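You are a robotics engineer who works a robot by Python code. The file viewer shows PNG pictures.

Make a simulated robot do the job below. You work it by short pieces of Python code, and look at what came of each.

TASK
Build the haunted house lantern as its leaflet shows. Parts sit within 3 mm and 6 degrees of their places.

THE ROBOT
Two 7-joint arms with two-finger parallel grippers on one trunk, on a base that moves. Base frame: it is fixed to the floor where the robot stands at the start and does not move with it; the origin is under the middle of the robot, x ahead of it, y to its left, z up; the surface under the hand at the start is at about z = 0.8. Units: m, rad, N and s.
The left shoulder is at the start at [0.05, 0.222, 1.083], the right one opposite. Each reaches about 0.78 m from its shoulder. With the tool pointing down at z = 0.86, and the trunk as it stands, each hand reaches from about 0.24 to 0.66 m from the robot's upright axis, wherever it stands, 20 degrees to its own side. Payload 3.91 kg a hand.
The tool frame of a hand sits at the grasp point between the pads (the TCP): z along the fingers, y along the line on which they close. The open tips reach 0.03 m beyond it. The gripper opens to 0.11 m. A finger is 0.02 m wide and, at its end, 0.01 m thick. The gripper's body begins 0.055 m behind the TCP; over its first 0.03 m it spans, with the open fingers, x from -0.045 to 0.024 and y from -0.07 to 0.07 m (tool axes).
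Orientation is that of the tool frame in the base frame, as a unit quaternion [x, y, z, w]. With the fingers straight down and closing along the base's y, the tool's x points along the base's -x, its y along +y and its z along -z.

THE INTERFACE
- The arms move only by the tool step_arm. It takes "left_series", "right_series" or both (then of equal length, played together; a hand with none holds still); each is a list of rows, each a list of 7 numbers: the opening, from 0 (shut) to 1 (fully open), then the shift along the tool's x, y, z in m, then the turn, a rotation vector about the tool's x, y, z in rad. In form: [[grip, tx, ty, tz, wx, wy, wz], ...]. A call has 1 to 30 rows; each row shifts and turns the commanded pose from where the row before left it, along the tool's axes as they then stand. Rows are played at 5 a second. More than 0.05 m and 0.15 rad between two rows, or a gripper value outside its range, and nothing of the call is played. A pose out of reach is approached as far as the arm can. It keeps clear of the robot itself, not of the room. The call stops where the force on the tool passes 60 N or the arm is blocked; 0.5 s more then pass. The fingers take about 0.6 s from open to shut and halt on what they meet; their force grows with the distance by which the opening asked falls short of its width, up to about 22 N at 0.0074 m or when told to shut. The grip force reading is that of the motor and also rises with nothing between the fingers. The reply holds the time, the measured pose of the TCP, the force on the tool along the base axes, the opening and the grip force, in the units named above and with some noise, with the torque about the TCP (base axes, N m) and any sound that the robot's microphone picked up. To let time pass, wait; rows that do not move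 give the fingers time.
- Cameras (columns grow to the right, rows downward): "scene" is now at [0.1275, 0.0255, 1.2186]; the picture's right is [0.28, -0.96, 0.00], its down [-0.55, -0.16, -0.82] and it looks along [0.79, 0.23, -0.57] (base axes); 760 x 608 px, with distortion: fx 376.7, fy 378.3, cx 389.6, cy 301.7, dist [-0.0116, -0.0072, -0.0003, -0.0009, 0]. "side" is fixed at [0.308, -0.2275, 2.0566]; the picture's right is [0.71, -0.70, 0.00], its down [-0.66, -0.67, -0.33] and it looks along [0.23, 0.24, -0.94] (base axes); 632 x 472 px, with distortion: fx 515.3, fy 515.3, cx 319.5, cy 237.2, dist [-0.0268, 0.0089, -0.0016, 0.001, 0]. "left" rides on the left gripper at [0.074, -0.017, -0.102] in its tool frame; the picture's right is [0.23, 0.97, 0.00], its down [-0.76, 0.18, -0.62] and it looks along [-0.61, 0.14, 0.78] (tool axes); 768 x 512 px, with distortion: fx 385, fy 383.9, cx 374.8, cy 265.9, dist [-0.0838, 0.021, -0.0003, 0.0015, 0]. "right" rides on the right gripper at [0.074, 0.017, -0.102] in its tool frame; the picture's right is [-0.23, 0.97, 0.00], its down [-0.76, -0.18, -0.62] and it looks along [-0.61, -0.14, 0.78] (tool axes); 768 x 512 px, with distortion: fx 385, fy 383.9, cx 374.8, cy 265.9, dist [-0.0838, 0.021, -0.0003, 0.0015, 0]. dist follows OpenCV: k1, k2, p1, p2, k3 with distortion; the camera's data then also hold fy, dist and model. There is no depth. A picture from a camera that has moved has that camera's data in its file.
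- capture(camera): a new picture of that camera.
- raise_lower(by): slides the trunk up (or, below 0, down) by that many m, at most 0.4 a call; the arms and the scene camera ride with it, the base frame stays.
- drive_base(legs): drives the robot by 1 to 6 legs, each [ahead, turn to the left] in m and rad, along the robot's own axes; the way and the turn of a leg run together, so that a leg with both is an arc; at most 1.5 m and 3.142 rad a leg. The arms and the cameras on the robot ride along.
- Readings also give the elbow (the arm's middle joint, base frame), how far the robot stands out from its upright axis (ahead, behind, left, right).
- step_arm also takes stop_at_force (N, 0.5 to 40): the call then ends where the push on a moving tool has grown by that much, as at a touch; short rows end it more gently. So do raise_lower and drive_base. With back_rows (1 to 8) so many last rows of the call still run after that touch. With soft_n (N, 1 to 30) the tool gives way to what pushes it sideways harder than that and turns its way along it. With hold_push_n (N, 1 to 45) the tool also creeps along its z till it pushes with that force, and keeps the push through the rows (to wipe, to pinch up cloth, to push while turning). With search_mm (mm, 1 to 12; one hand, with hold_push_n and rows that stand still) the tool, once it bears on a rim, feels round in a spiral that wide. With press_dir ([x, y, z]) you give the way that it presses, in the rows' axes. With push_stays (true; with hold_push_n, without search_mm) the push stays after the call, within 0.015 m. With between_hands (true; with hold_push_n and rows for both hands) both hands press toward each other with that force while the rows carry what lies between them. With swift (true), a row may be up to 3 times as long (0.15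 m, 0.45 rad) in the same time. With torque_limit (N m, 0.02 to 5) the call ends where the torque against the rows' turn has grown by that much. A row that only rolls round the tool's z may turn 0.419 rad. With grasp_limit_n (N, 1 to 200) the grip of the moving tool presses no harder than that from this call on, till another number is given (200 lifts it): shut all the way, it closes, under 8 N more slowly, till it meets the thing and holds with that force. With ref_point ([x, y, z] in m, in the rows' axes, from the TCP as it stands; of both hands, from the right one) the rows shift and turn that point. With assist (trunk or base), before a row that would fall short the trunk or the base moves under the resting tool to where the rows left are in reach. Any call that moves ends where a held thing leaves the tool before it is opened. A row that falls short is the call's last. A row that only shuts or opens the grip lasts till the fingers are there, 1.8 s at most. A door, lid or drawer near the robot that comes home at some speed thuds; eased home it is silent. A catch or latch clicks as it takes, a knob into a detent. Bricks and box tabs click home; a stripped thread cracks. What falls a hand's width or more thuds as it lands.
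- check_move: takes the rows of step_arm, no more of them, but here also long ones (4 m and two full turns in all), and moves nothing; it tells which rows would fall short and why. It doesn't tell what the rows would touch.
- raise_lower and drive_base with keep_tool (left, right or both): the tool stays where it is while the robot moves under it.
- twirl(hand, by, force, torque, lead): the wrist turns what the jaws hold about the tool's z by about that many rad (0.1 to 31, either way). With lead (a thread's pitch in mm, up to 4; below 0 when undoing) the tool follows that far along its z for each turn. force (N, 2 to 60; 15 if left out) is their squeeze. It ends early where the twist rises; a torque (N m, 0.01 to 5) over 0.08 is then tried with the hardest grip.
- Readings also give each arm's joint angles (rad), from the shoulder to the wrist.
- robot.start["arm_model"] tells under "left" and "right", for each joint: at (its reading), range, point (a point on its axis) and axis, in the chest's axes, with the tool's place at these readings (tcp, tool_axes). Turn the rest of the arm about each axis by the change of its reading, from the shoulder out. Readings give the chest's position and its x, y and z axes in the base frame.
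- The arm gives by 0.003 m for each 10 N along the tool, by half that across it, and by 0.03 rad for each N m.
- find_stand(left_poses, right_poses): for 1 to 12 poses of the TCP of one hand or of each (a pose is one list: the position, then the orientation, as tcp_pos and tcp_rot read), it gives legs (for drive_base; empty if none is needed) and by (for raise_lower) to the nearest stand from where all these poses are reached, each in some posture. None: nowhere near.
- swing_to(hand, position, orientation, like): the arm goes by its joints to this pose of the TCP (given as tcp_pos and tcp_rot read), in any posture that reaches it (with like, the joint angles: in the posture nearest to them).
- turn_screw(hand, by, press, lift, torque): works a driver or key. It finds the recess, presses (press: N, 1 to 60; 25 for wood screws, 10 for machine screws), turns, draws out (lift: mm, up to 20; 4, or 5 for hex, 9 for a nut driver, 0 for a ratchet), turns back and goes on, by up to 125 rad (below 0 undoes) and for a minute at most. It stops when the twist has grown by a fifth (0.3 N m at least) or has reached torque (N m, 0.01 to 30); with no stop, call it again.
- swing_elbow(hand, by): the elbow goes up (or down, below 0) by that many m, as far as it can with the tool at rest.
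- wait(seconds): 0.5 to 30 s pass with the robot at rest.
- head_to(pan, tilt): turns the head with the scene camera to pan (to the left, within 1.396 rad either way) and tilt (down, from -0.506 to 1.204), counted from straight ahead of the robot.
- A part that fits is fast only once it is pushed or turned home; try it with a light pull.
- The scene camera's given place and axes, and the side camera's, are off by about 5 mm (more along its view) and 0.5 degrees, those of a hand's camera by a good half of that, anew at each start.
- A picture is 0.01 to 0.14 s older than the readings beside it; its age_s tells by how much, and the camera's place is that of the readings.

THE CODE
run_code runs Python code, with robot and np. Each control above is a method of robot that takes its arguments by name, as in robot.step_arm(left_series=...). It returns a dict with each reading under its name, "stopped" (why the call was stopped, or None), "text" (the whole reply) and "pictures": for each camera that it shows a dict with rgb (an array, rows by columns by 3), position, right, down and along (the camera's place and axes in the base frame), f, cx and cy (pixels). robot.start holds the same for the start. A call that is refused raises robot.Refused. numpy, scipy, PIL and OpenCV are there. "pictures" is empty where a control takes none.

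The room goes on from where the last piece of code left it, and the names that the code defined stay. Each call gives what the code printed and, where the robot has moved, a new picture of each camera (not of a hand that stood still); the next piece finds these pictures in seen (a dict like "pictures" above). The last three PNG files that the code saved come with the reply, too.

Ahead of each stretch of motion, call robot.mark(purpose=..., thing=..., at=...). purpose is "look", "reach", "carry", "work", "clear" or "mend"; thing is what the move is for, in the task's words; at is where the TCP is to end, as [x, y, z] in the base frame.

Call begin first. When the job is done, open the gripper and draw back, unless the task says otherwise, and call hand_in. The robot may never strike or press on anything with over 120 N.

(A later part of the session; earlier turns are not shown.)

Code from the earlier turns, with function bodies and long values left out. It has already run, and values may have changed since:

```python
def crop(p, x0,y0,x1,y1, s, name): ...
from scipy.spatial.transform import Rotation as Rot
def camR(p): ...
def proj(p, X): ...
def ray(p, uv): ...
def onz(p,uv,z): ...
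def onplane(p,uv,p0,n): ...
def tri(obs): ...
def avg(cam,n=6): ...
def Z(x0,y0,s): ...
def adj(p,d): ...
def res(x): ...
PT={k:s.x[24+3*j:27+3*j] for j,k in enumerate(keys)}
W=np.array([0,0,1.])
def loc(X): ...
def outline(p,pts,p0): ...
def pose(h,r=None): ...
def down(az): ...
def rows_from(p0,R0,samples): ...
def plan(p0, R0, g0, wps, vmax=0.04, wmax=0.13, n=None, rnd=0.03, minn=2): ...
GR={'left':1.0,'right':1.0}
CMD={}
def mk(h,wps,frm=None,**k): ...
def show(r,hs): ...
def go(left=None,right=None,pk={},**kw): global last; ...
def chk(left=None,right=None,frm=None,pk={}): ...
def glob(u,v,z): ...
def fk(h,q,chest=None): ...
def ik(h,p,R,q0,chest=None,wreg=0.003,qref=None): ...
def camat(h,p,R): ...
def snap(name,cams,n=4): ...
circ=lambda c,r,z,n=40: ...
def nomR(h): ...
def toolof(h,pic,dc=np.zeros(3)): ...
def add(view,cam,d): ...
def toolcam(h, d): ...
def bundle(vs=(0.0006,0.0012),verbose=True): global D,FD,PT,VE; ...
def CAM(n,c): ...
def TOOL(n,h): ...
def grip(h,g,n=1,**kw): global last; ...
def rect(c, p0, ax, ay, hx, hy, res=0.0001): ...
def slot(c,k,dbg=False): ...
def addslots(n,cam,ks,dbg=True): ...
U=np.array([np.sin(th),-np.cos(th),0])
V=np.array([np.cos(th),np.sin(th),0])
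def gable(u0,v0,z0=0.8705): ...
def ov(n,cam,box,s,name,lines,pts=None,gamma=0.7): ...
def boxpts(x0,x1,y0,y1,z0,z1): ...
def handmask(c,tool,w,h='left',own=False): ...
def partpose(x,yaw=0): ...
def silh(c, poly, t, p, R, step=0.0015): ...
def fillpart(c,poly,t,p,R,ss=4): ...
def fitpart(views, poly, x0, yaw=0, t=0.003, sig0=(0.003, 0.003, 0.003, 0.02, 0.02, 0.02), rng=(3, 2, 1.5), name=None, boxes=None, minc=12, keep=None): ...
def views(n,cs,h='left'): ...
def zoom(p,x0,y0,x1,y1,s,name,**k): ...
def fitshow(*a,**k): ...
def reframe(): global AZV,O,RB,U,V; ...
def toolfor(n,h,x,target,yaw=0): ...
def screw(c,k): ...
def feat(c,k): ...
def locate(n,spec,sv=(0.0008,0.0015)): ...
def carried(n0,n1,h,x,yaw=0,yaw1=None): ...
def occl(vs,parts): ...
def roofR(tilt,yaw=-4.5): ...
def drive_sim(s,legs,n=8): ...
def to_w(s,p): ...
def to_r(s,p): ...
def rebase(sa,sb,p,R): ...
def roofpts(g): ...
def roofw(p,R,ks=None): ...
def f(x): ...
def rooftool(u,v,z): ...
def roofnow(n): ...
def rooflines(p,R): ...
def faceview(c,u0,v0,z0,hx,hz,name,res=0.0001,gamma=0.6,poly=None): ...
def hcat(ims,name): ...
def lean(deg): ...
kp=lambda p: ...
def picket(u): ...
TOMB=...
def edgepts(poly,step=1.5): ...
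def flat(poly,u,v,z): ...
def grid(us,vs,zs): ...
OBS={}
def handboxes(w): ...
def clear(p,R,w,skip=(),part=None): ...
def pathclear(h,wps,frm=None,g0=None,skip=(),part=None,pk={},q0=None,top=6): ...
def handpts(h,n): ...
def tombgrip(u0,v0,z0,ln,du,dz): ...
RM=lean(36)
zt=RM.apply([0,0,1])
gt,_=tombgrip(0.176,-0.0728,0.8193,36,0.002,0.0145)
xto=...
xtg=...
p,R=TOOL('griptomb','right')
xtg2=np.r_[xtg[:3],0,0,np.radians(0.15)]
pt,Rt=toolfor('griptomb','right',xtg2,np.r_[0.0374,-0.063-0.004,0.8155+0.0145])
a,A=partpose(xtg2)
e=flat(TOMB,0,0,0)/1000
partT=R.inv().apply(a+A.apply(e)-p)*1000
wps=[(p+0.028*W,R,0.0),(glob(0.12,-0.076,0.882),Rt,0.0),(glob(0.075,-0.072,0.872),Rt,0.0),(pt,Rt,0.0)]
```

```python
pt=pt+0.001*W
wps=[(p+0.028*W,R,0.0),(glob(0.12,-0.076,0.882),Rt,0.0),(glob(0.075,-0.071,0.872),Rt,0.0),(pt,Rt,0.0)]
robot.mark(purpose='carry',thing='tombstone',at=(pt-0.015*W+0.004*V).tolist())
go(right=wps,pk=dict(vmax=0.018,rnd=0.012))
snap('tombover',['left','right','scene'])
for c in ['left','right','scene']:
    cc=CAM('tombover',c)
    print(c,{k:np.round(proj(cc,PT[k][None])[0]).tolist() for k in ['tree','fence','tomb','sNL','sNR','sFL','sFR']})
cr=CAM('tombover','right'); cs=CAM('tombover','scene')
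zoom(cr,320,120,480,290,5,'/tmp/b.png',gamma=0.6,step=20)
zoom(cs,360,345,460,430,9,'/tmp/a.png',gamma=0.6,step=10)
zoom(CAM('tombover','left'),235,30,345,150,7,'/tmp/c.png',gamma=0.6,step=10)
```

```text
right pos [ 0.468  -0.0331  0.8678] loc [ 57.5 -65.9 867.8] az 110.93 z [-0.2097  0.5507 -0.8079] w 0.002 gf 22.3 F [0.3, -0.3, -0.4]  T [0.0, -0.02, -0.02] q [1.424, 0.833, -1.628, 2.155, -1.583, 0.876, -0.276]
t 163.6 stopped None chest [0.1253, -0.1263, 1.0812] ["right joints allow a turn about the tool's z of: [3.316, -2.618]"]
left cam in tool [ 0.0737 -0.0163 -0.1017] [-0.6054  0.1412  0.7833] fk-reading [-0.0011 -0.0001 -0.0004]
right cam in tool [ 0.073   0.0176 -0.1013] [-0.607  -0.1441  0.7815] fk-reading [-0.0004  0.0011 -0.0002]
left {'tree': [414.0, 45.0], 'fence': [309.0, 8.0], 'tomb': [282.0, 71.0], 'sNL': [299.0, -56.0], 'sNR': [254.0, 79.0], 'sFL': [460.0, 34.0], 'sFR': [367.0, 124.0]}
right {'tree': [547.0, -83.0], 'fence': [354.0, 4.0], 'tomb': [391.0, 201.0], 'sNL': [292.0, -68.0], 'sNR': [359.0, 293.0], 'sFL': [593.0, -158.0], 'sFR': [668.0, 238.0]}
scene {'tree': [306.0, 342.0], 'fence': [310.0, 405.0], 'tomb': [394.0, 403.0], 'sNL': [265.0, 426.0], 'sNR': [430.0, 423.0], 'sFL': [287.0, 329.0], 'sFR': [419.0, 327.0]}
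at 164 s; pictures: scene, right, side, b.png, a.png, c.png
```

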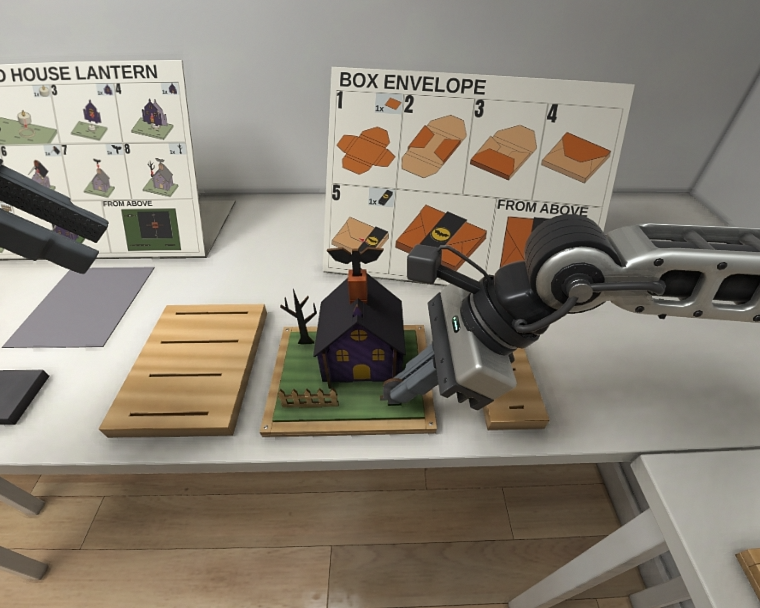

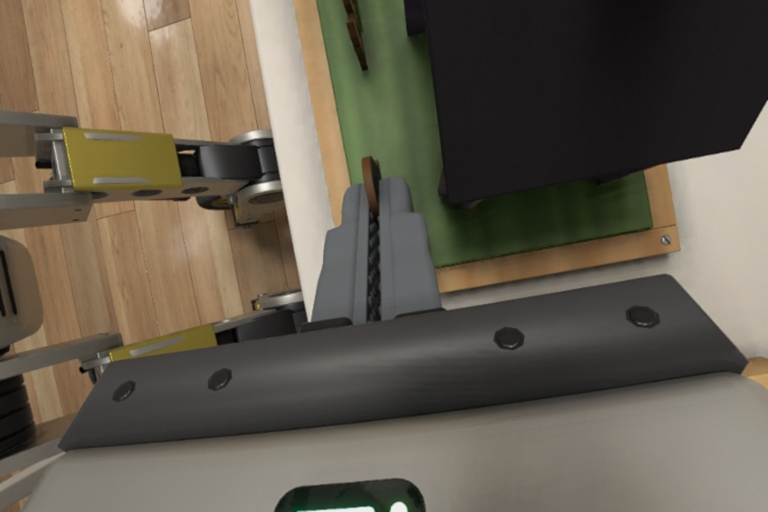

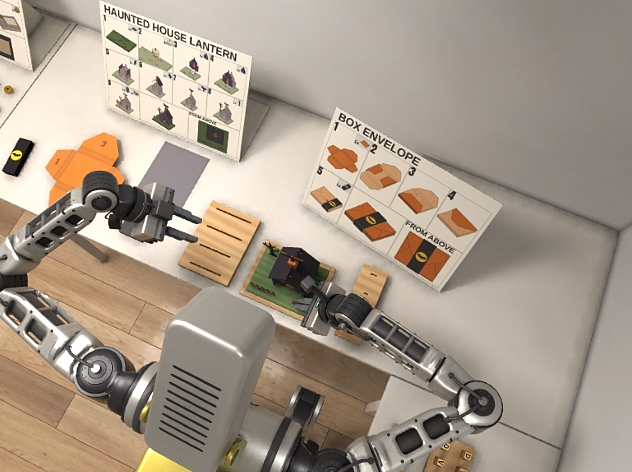

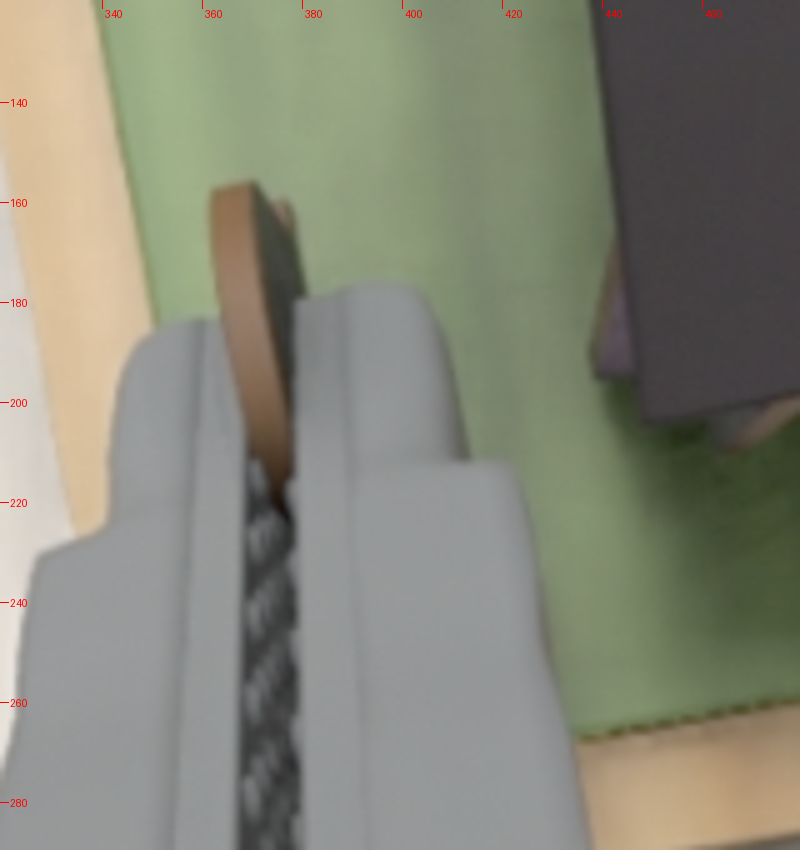

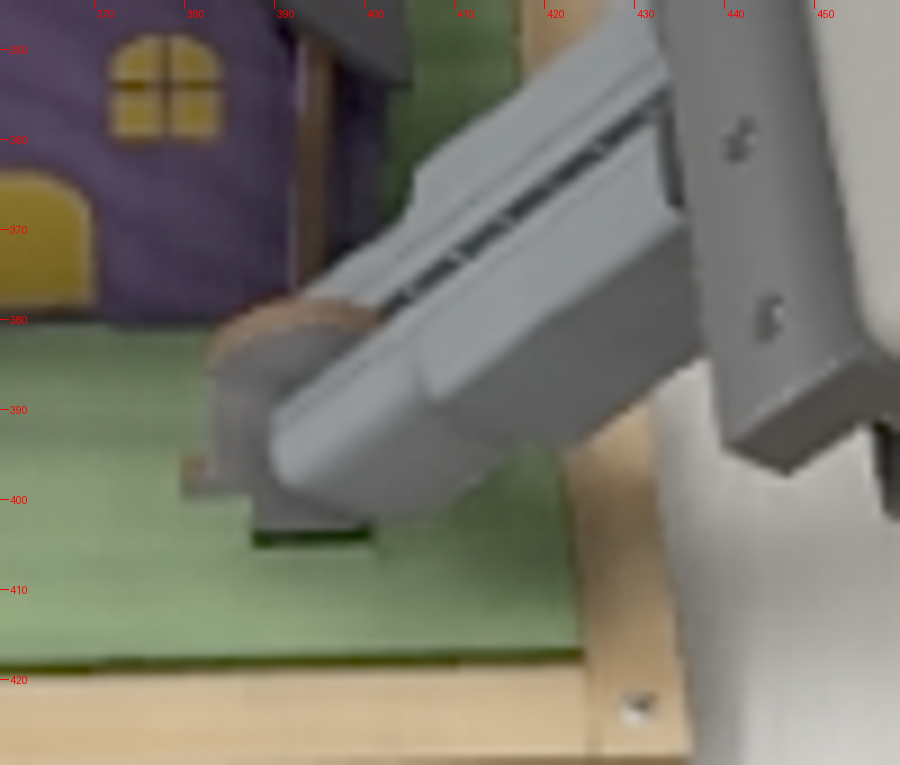

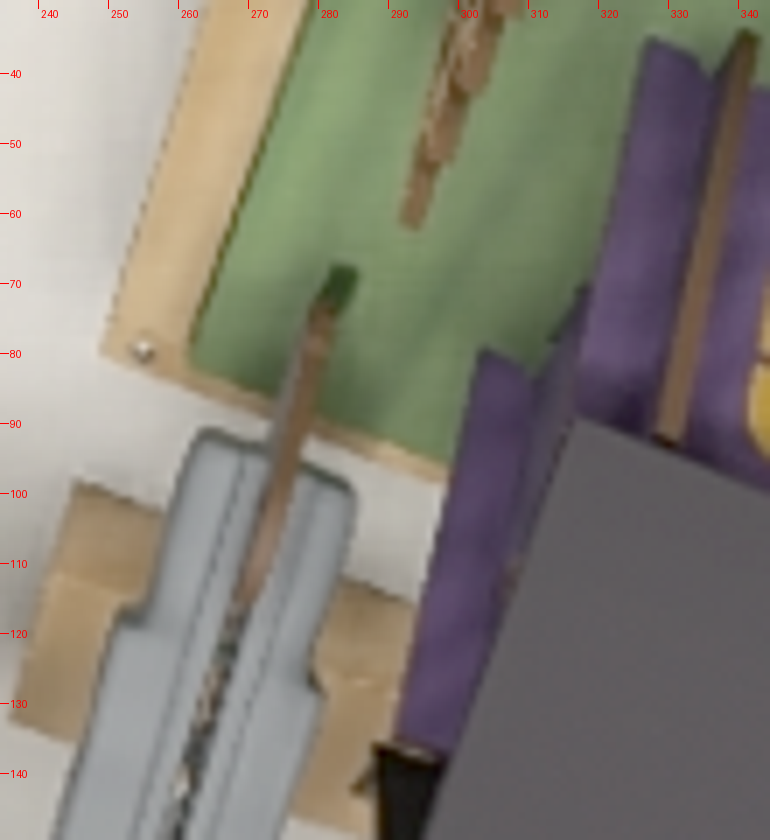

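```python
locate('tombover',{'scene':['sNL','sNR','sFR'],'left':['sNR','sFL'],'right':['sFR']})
cs=CAM('tombover','scene'); cr=CAM('tombover','right'); cl=CAM('tombover','left')
zs=Z(360,345,9); zl=Z(235,30,7)
print('slot scene',np.round(loc(onz(cs,np.array([zs(252,538),zs(372,536),zs(312,546)]),0.8155))*1000,2))
print('slot end left',np.round(loc(onz(cl,np.array([zl(330,264),zl(359,269)]),0.8155))*1000,2))
xt=carried('griptomb','tombover','right',xtg2); print(np.round(xt[:3]*1000,2),np.round(np.degrees(xt[3:]),2))
xf=fitshow(views('tombover',['scene','right','left'],'right'),TOMB,xt,sig0=(0.002,0.002,0.002,0.005,0.005,0.01),rng=(2,1.5,1),name='/tmp/a.png')
print('tomb scene',np.round(loc(onplane(cs,np.array([zs(181,496),zs(251,500),zs(252,528),zs(370,527)]),glob(0,xf[1]-0.0015,0.83),V))*1000,2))
```

```text
scene [-0.1 -0.5  0.2  0.3 -0.   0.3] res {'sNL': 0.19, 'sNR': 0.73, 'sFR': 1.02}
left [-0.8 -0.1  0.2 -0.1 -0.4 -0.6] res {'sNR': 0.11, 'sFL': 0.22}
right [ 0.5 -0.6 -0.4  0.3  0.5 -0.2] res {'sFR': 0.05}
slot scene [[ 29.99 -63.98 815.5 ]
 [ 45.28 -64.06 815.5 ]
 [ 37.59 -65.3  815.5 ]]
slot end left [[ 31.61 -65.48 815.5 ]
 [ 30.05 -61.45 815.5 ]]
[ 37.27 -64.88 832.52] [-0.11 -0.05 -0.25]
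  n 15 median 0.24 mad 0.41
  n 11 median 0.0 mad 0.08
  n 16 median -0.09 mad 0.27
fit mm [ 36.45 -65.1  829.64] deg [-0.   -0.1  -0.35]
tomb scene [[ 21.06 -66.6  830.05]
 [ 29.72 -66.6  828.8 ]
 [ 29.89 -66.6  822.27]
 [ 44.71 -66.6  821.92]]
at 164 s; pictures: a.png
```

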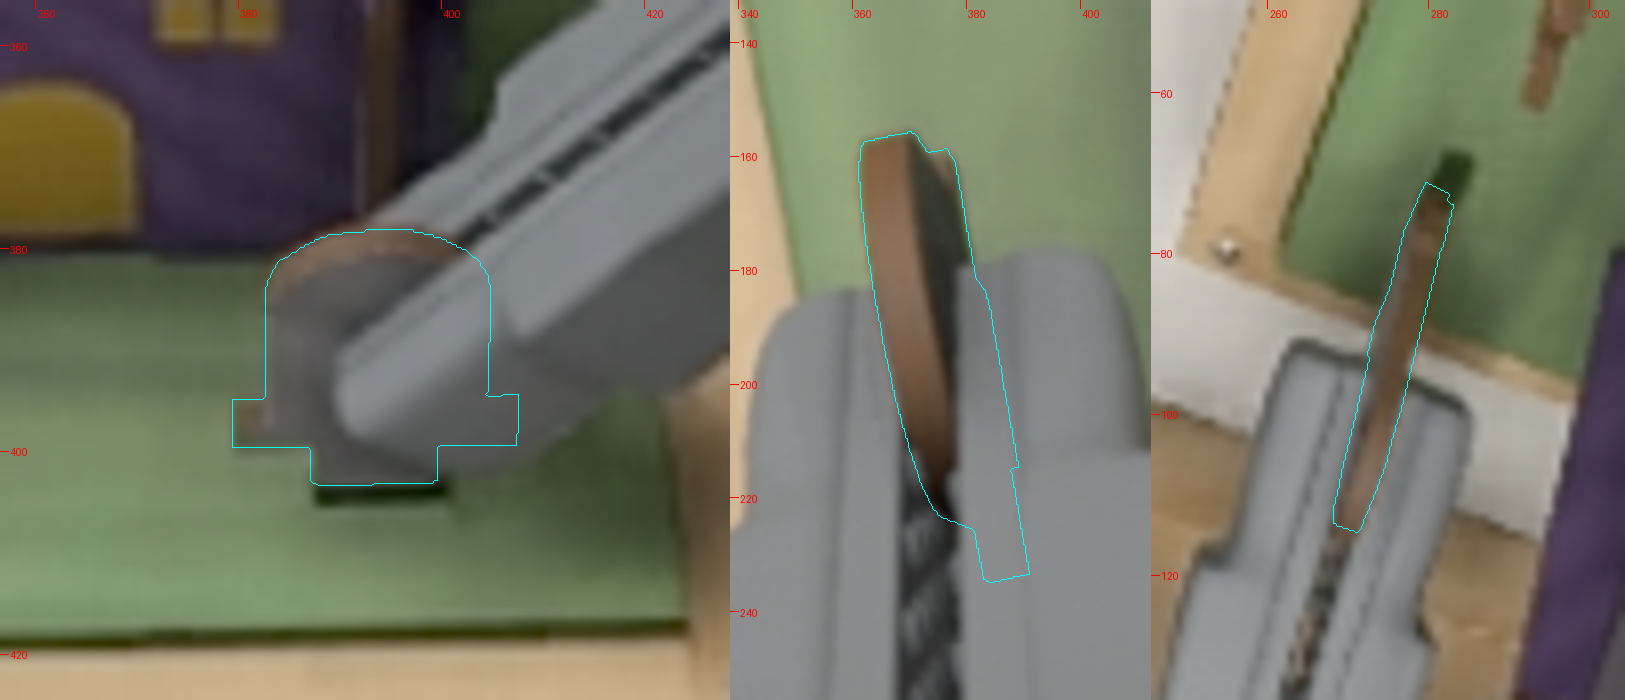

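```python
p,R=TOOL('tombover','right'); CMD['right']=(p,R)
R2=Rot.from_euler('z',0.2,degrees=True)*R
tgt=p+0.0007*U+0.0018*V-0.0036*W
go(right=[(tgt,R2,0.0)],pk=dict(vmax=0.003,rnd=0))
snap('tombnear',['left','right','scene'])
locate('tombnear',{'scene':['sNL','sNR','sFR'],'left':['sNR','sFL'],'right':['sFR']})
xt=carried('tombover','tombnear','right',xf); print(np.round(xt[:3]*1000,2),np.round(np.degrees(xt[3:]),2))
xf2=fitshow(views('tombnear',['scene','right','left'],'right'),TOMB,xt,keep=lambda p:p[:,2]>-6,sig0=(0.001,0.001,0.001,0.003,0.003,0.005),rng=(1.5,1),name='/tmp/c.png')
cs=CAM('tombnear','scene'); cl=CAM('tombnear','left')
zoom(cl,255,50,315,110,12,'/tmp/b.png',gamma=0.6,step=10)
zoom(cs,370,370,430,420,14,'/tmp/a.png',gamma=0.6,step=10)
```

```text
right pos [ 0.4706 -0.0331  0.8635] loc [ 58.5 -63.5 863.5] az 110.93 z [-0.2097  0.5507 -0.8079] w 0.002 gf 22.0 F [-0.6, -0.2, -0.6]  T [-0.01, -0.01, -0.02] q [1.415, 0.836, -1.63, 2.147, -1.583, 0.871, -0.293]
t 164.5 stopped None chest [0.1253, -0.1264, 1.0812] ["right joints allow a turn about the tool's z of: [3.316, -2.618]"]
left cam in tool [ 0.0737 -0.0163 -0.1018] [-0.6054  0.1414  0.7832] fk-reading [-0.0011 -0.0001 -0.0004]
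right cam in tool [ 0.0726  0.0177 -0.101 ] [-0.6076 -0.1414  0.7816] fk-reading [-0.001   0.0002  0.0005]
scene [-0.1 -0.5  0.2  0.4  0.   0.3] res {'sNL': 0.18, 'sNR': 0.73, 'sFR': 1.06}
left [-0.8 -0.1  0.1 -0.1 -0.5 -0.7] res {'sNR': 0.08, 'sFL': 0.17}
right [ 0.4  0.1 -0.3 -0.   0.3  0.1] res {'sFR': 0.04}
[ 38.29 -62.49 824.66] [ 0.15 -0.16 -0.44]
  n 9 median 0.02 mad 0.13
  n 11 median -0.04 mad 0.1
  n 10 median -0.06 mad 0.38
fit mm [ 38.27 -62.52 824.56] deg [ 0.15 -0.17 -0.49]
at 165 s; pictures: scene, right, side, c.png, b.png, a.png
```

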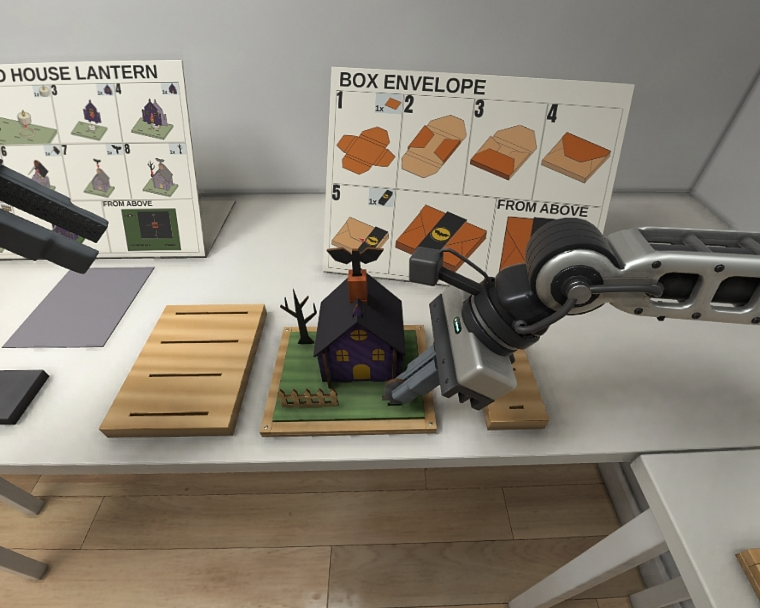

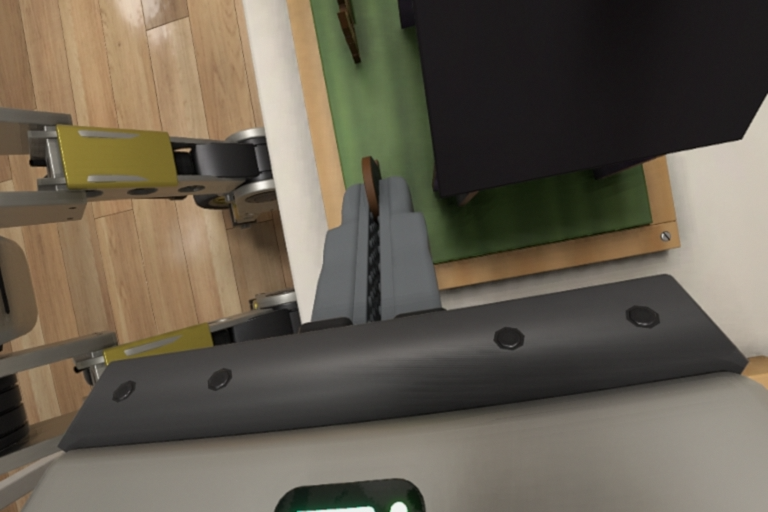

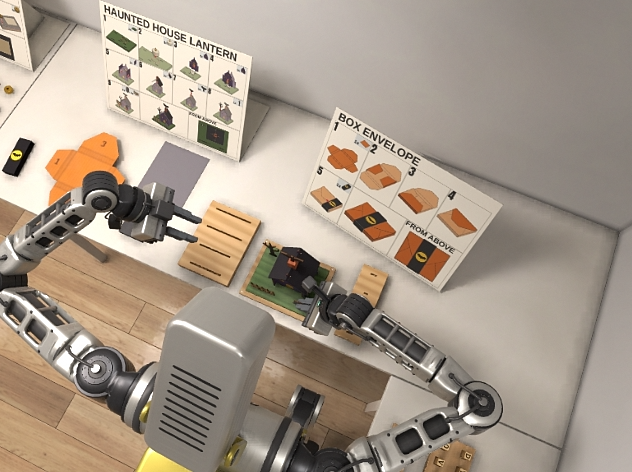

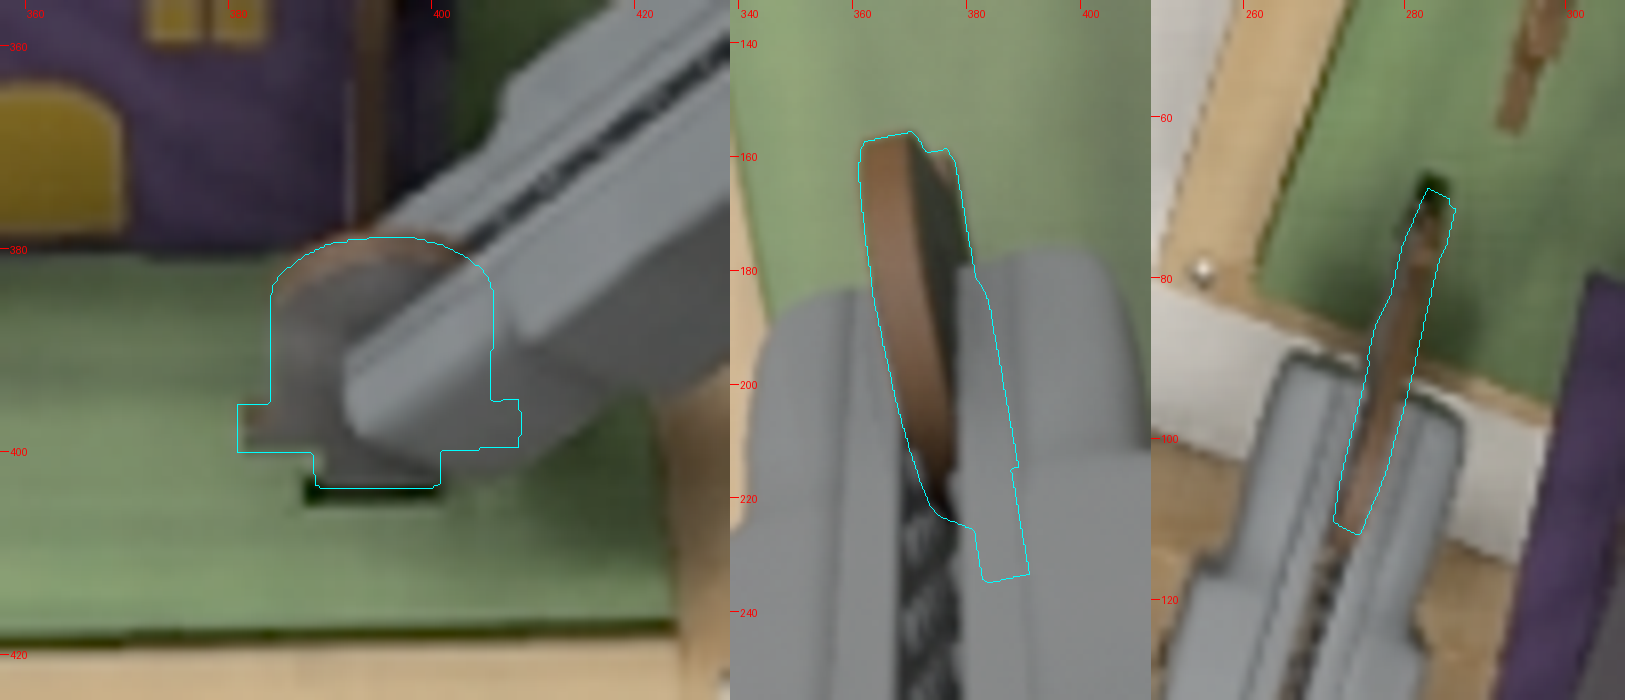

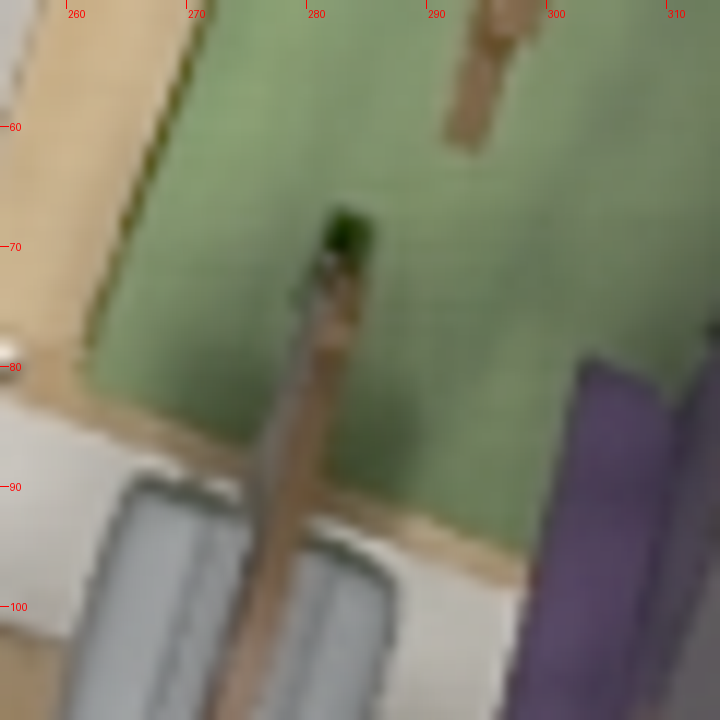

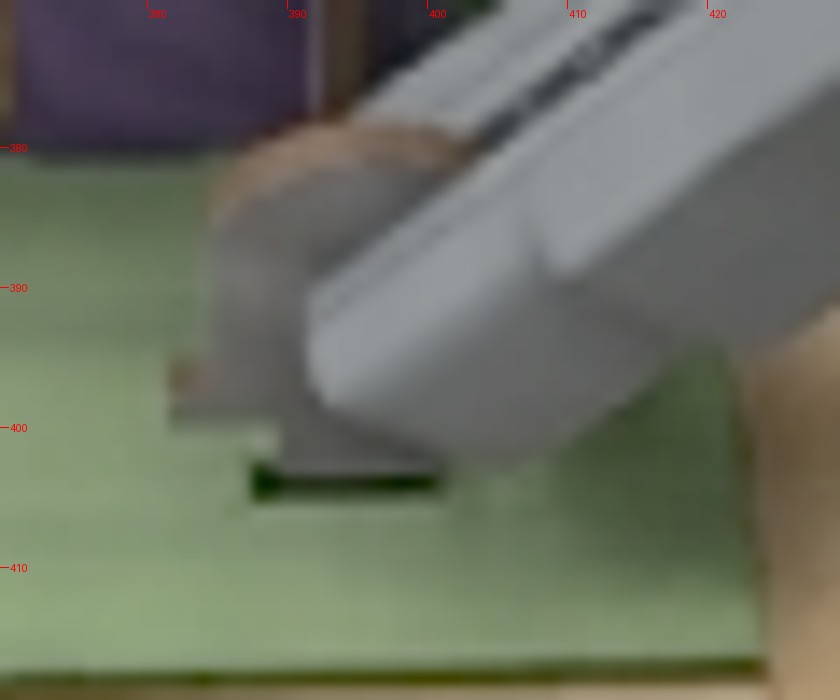

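```python
p,R=TOOL('tombnear','right'); CMD['right']=(p,R)
p1=p-0.0011*U-0.0005*V-0.0003*W
rows=rows_from(p,R,[(p1,R,0.0)]+[(p1-z*W,R,0.0) for z in (0.001,0.003,0.005,0.007,0.009,0.011,0.0128)])
last=robot.step_arm(right_series=rows,stop_at_force=6); CMD.pop('right',None); show(last,['right'])
snap('tombin',['left','right','scene'])
locate('tombin',{'scene':['sNL','sNR','sFR'],'left':['sNR','sFL'],'right':['sFR']})
xt=carried('tombnear','tombin','right',xf2); print(np.round(xt[:3]*1000,2),np.round(np.degrees(xt[3:]),2))
xf3=fitshow(views('tombin',['scene','right','left'],'right'),TOMB,xt,keep=kp,sig0=(0.001,0.001,0.001,0.005,0.01,0.005),rng=(1.5,1),name='/tmp/c.png')
cs=CAM('tombin','scene'); cl=CAM('tombin','left')
zoom(cl,255,50,315,110,12,'/tmp/b.png',gamma=0.6,step=10)
zoom(cs,370,370,430,420,14,'/tmp/a.png',gamma=0.6,step=10)
```

```text
right pos [ 0.4704 -0.0323  0.8538] loc [ 57.7 -63.4 853.8] az 111.56 z [-0.2155  0.5511 -0.8062] w 0.002 gf 22.4 F [-0.7, -0.9, 4.7]  T [0.03, 0.01, -0.05] q [1.389, 0.829, -1.641, 2.133, -1.602, 0.853, -0.312]
t 166.4 stopped None chest [0.1251, -0.1265, 1.0813] ["right joints allow a turn about the tool's z of: [3.316, -2.618]"]
left cam in tool [ 0.0737 -0.0163 -0.1017] [-0.6057  0.1413  0.7831] fk-reading [-0.001  -0.0001 -0.0005]
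right cam in tool [ 0.071   0.0167 -0.1005] [-0.6083 -0.1413  0.781 ] fk-reading [-0.0014  0.0004 -0.0008]
scene [-0.1 -0.5  0.2  0.3 -0.   0.4] res {'sNL': 0.15, 'sNR': 0.77, 'sFR': 0.85}
left [-0.9 -0.1  0.1 -0.2 -0.5 -0.9] res {'sNR': 0.15, 'sFL': 0.17}
right [ 0.9 -1.2 -0.8  0.4  0.6 -0.3] res {'sFR': 0.07}
[ 37.29 -62.51 813.94] [ 0.24 -0.03  0.05]
  n 15 median 0.13 mad 0.13
  n 9 median -0.11 mad 0.11
  n 6 median 0.51 mad 0.51
fit mm [ 37.45 -62.46 814.31] deg [ 0.25 -0.15  0.04]
at 166 s; pictures: scene, right, side, c.png, b.png, a.png
```

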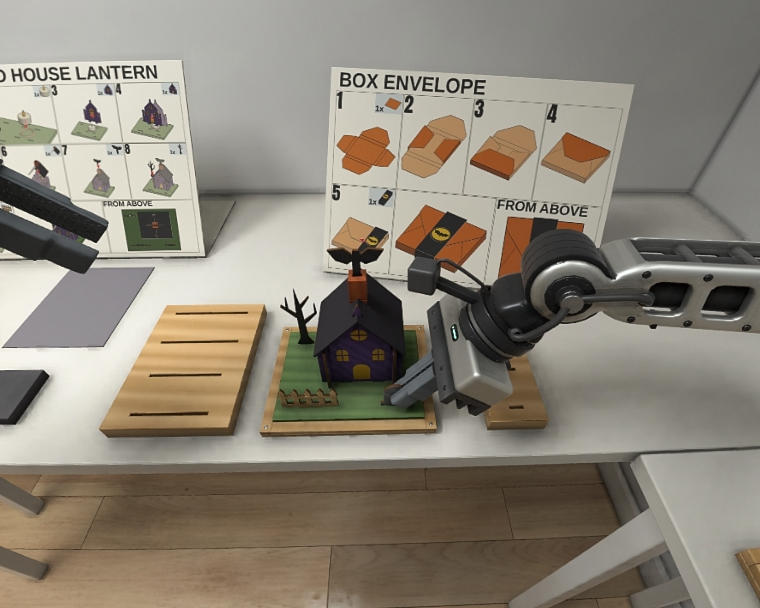

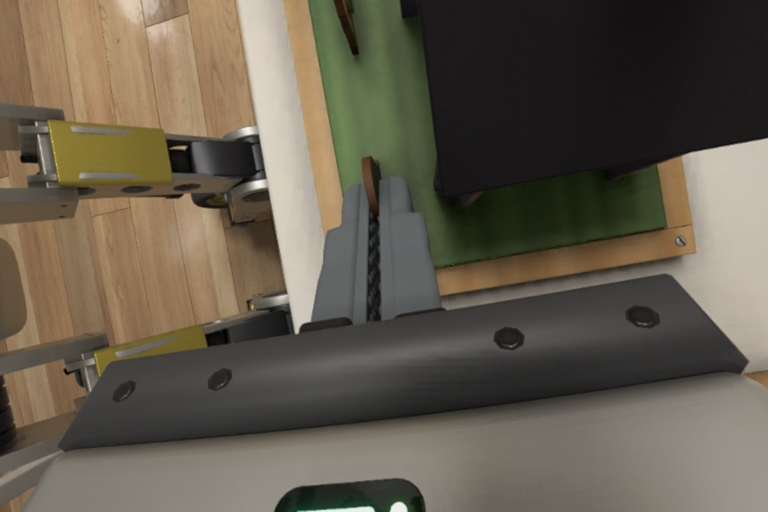

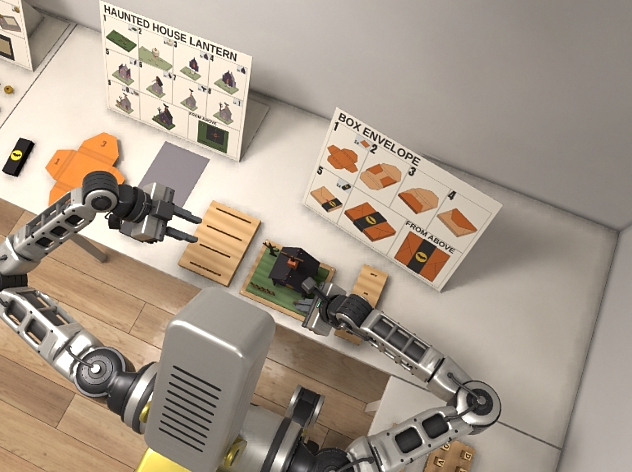

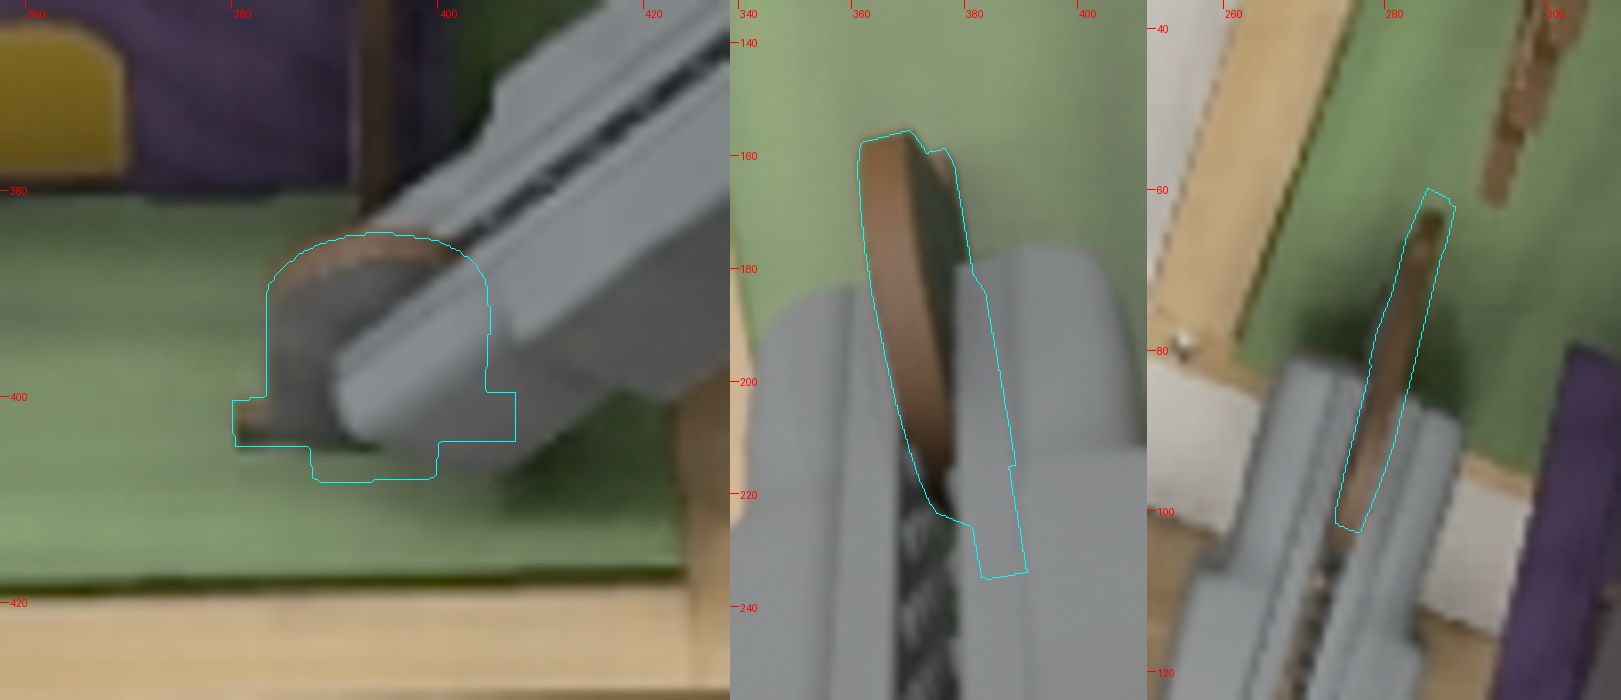

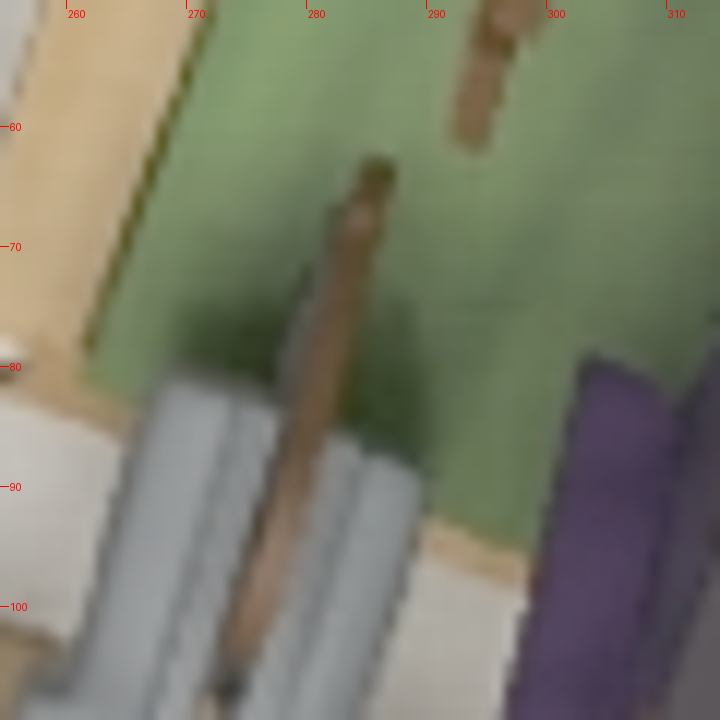

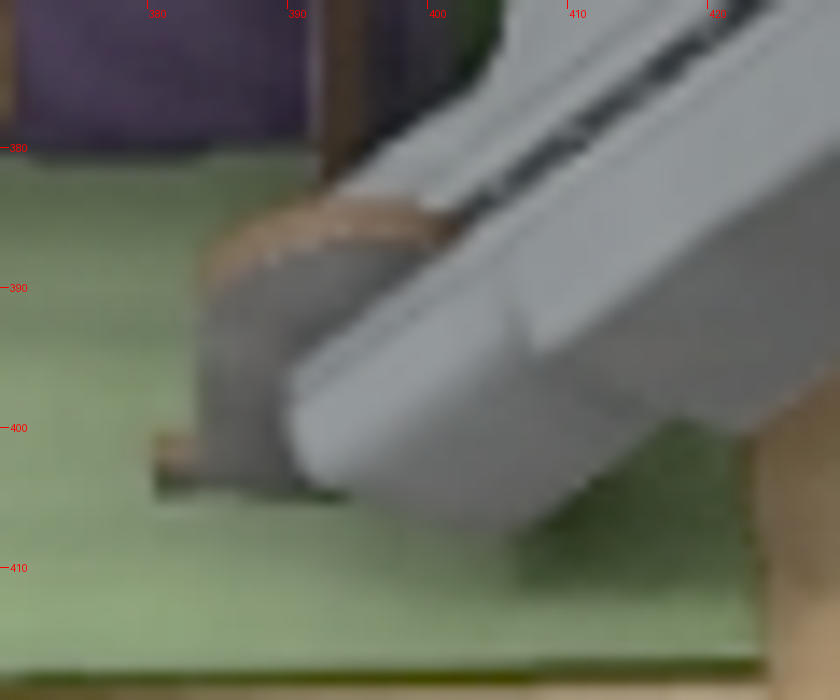

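```python
OBS.pop('tombR',None); OBS['tomb']=flat(TOMB,37.4,-62.8,815.5)
p,R=TOOL('tombin','right'); print(np.round(loc(p)[0]*1000,1))
p=p+np.array([0,0,0.001])
CMD['right']=(p,R)
rest=glob(0.17,-0.085,0.985)
wps=[(p+0.032*U+0.012*W,R,0.10),(glob(0.125,-0.075,0.91),lean(33),0.25),(rest,lean(28),0.6)]
q=pathclear('right',wps,g0=0.10,pk=dict(vmax=0.02,rnd=0.012),top=10)
```

```text
[ 58.3 -62.3 851.4]
[(np.float64(3.5), 'tomb', 'tipB', 0), (np.float64(4.5), 'tomb', 'tipA', 1), (np.float64(4.8), 'sidewalls', 'tipA', 0), (np.float64(7.3), 'base', 'tipB', 0), (np.float64(7.4), 'base', 'tipA', 0), (np.float64(10.1), 'roof', 'finA', 0), (np.float64(10.7), 'gables', 'finA', 0), (np.float64(11.3), 'sidewalls', 'finA', 0), (np.float64(12.5), 'tomb', 'finB', 0), (np.float64(12.8), 'tomb', 'finA', 0)] arm axis-bat 160 q [ 1.7   1.17 -1.43  2.25 -1.15  1.3  -0.47] elbow [ 505. -227. 1101.]
at 166 s; pictures: none, as the robot has not moved
```

```python
robot.mark(purpose='clear',thing='tombstone',at=rest.tolist())
p,R=TOOL('tombin','right')
rows=rows_from(p,R,[(p+0.0022*W,R,0.0),(p+0.0026*W,R,0.10),(p+0.0026*W,R,0.10)])
last=robot.step_arm(right_series=rows); GR['right']=0.10; show(last,['right'])
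snap('tombfree',['right'],n=2)
zoom(CAM('tombfree','right'),320,120,480,290,5,'/tmp/b.png',gamma=0.6,step=20)
print(np.round(loc(TOOL('tombfree','right')[0])[0]*1000,1))
if last['right_gripper_width']>0.009 and last['right_grip_force']<3:
    p=TOOL('tombfree','right')[0]; CMD['right']=(p,R)
    wps=[(p+0.032*U+0.012*W,R,0.10),(glob(0.125,-0.075,0.91),lean(33),0.25),(rest,lean(28),0.6)]
    go(right=wps,pk=dict(vmax=0.02,rnd=0.012))
    snap('final',['left','right','scene'],n=8)
    zoom(CAM('final','scene'),250,235,450,445,4.5,'/tmp/a.png',gamma=0.7,step=20)
    zoom(CAM('final','left'),240,0,480,230,4,'/tmp/c.png',gamma=0.7,step=20)
```

```text
right pos [ 0.4704 -0.0322  0.8538] loc [ 57.6 -63.3 853.8] az 111.52 z [-0.2166  0.5497 -0.8068] w 0.011 gf 0.0 F [-0.3, 0.8, 0.1]  T [0.02, 0.0, 0.02] q [1.389, 0.829, -1.641, 2.133, -1.602, 0.855, -0.312]
t 167.3 stopped None chest [0.1253, -0.1263, 1.0811] ["right joints allow a turn about the tool's z of: [3.316, -2.618]"]
right cam in tool [ 0.0708  0.0166 -0.1006] [-0.6074 -0.14    0.7819] fk-reading [-0.0012  0.0002 -0.0012]
[ 59.4 -63.6 850.8]
right pos [ 0.4911 -0.1425  0.9864] loc [167.8 -84.1 986.4] az 111.01 z [-0.1714  0.4334 -0.8848] w 0.0663 gf 0.1 F [-0.4, -1.2, 0.8]  T [0.01, -0.02, 0.05] q [1.723, 1.161, -1.44, 2.246, -1.143, 1.302, -0.449]
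t 170.0 stopped None chest [0.1265, -0.1264, 1.079] ["right joints allow a turn about the tool's z of: [3.491, -2.618]"]
left cam in tool [ 0.0738 -0.0163 -0.1018] [-0.6056  0.1414  0.7832] fk-reading [ 0.0003 -0.0002 -0.0003]
right cam in tool [ 0.0729  0.0152 -0.1011] [-0.606  -0.1421  0.7827] fk-reading [-0.0003 -0.0002  0.0013]
at 170 s; pictures: scene, right, side, b.png, a.png, c.png
```

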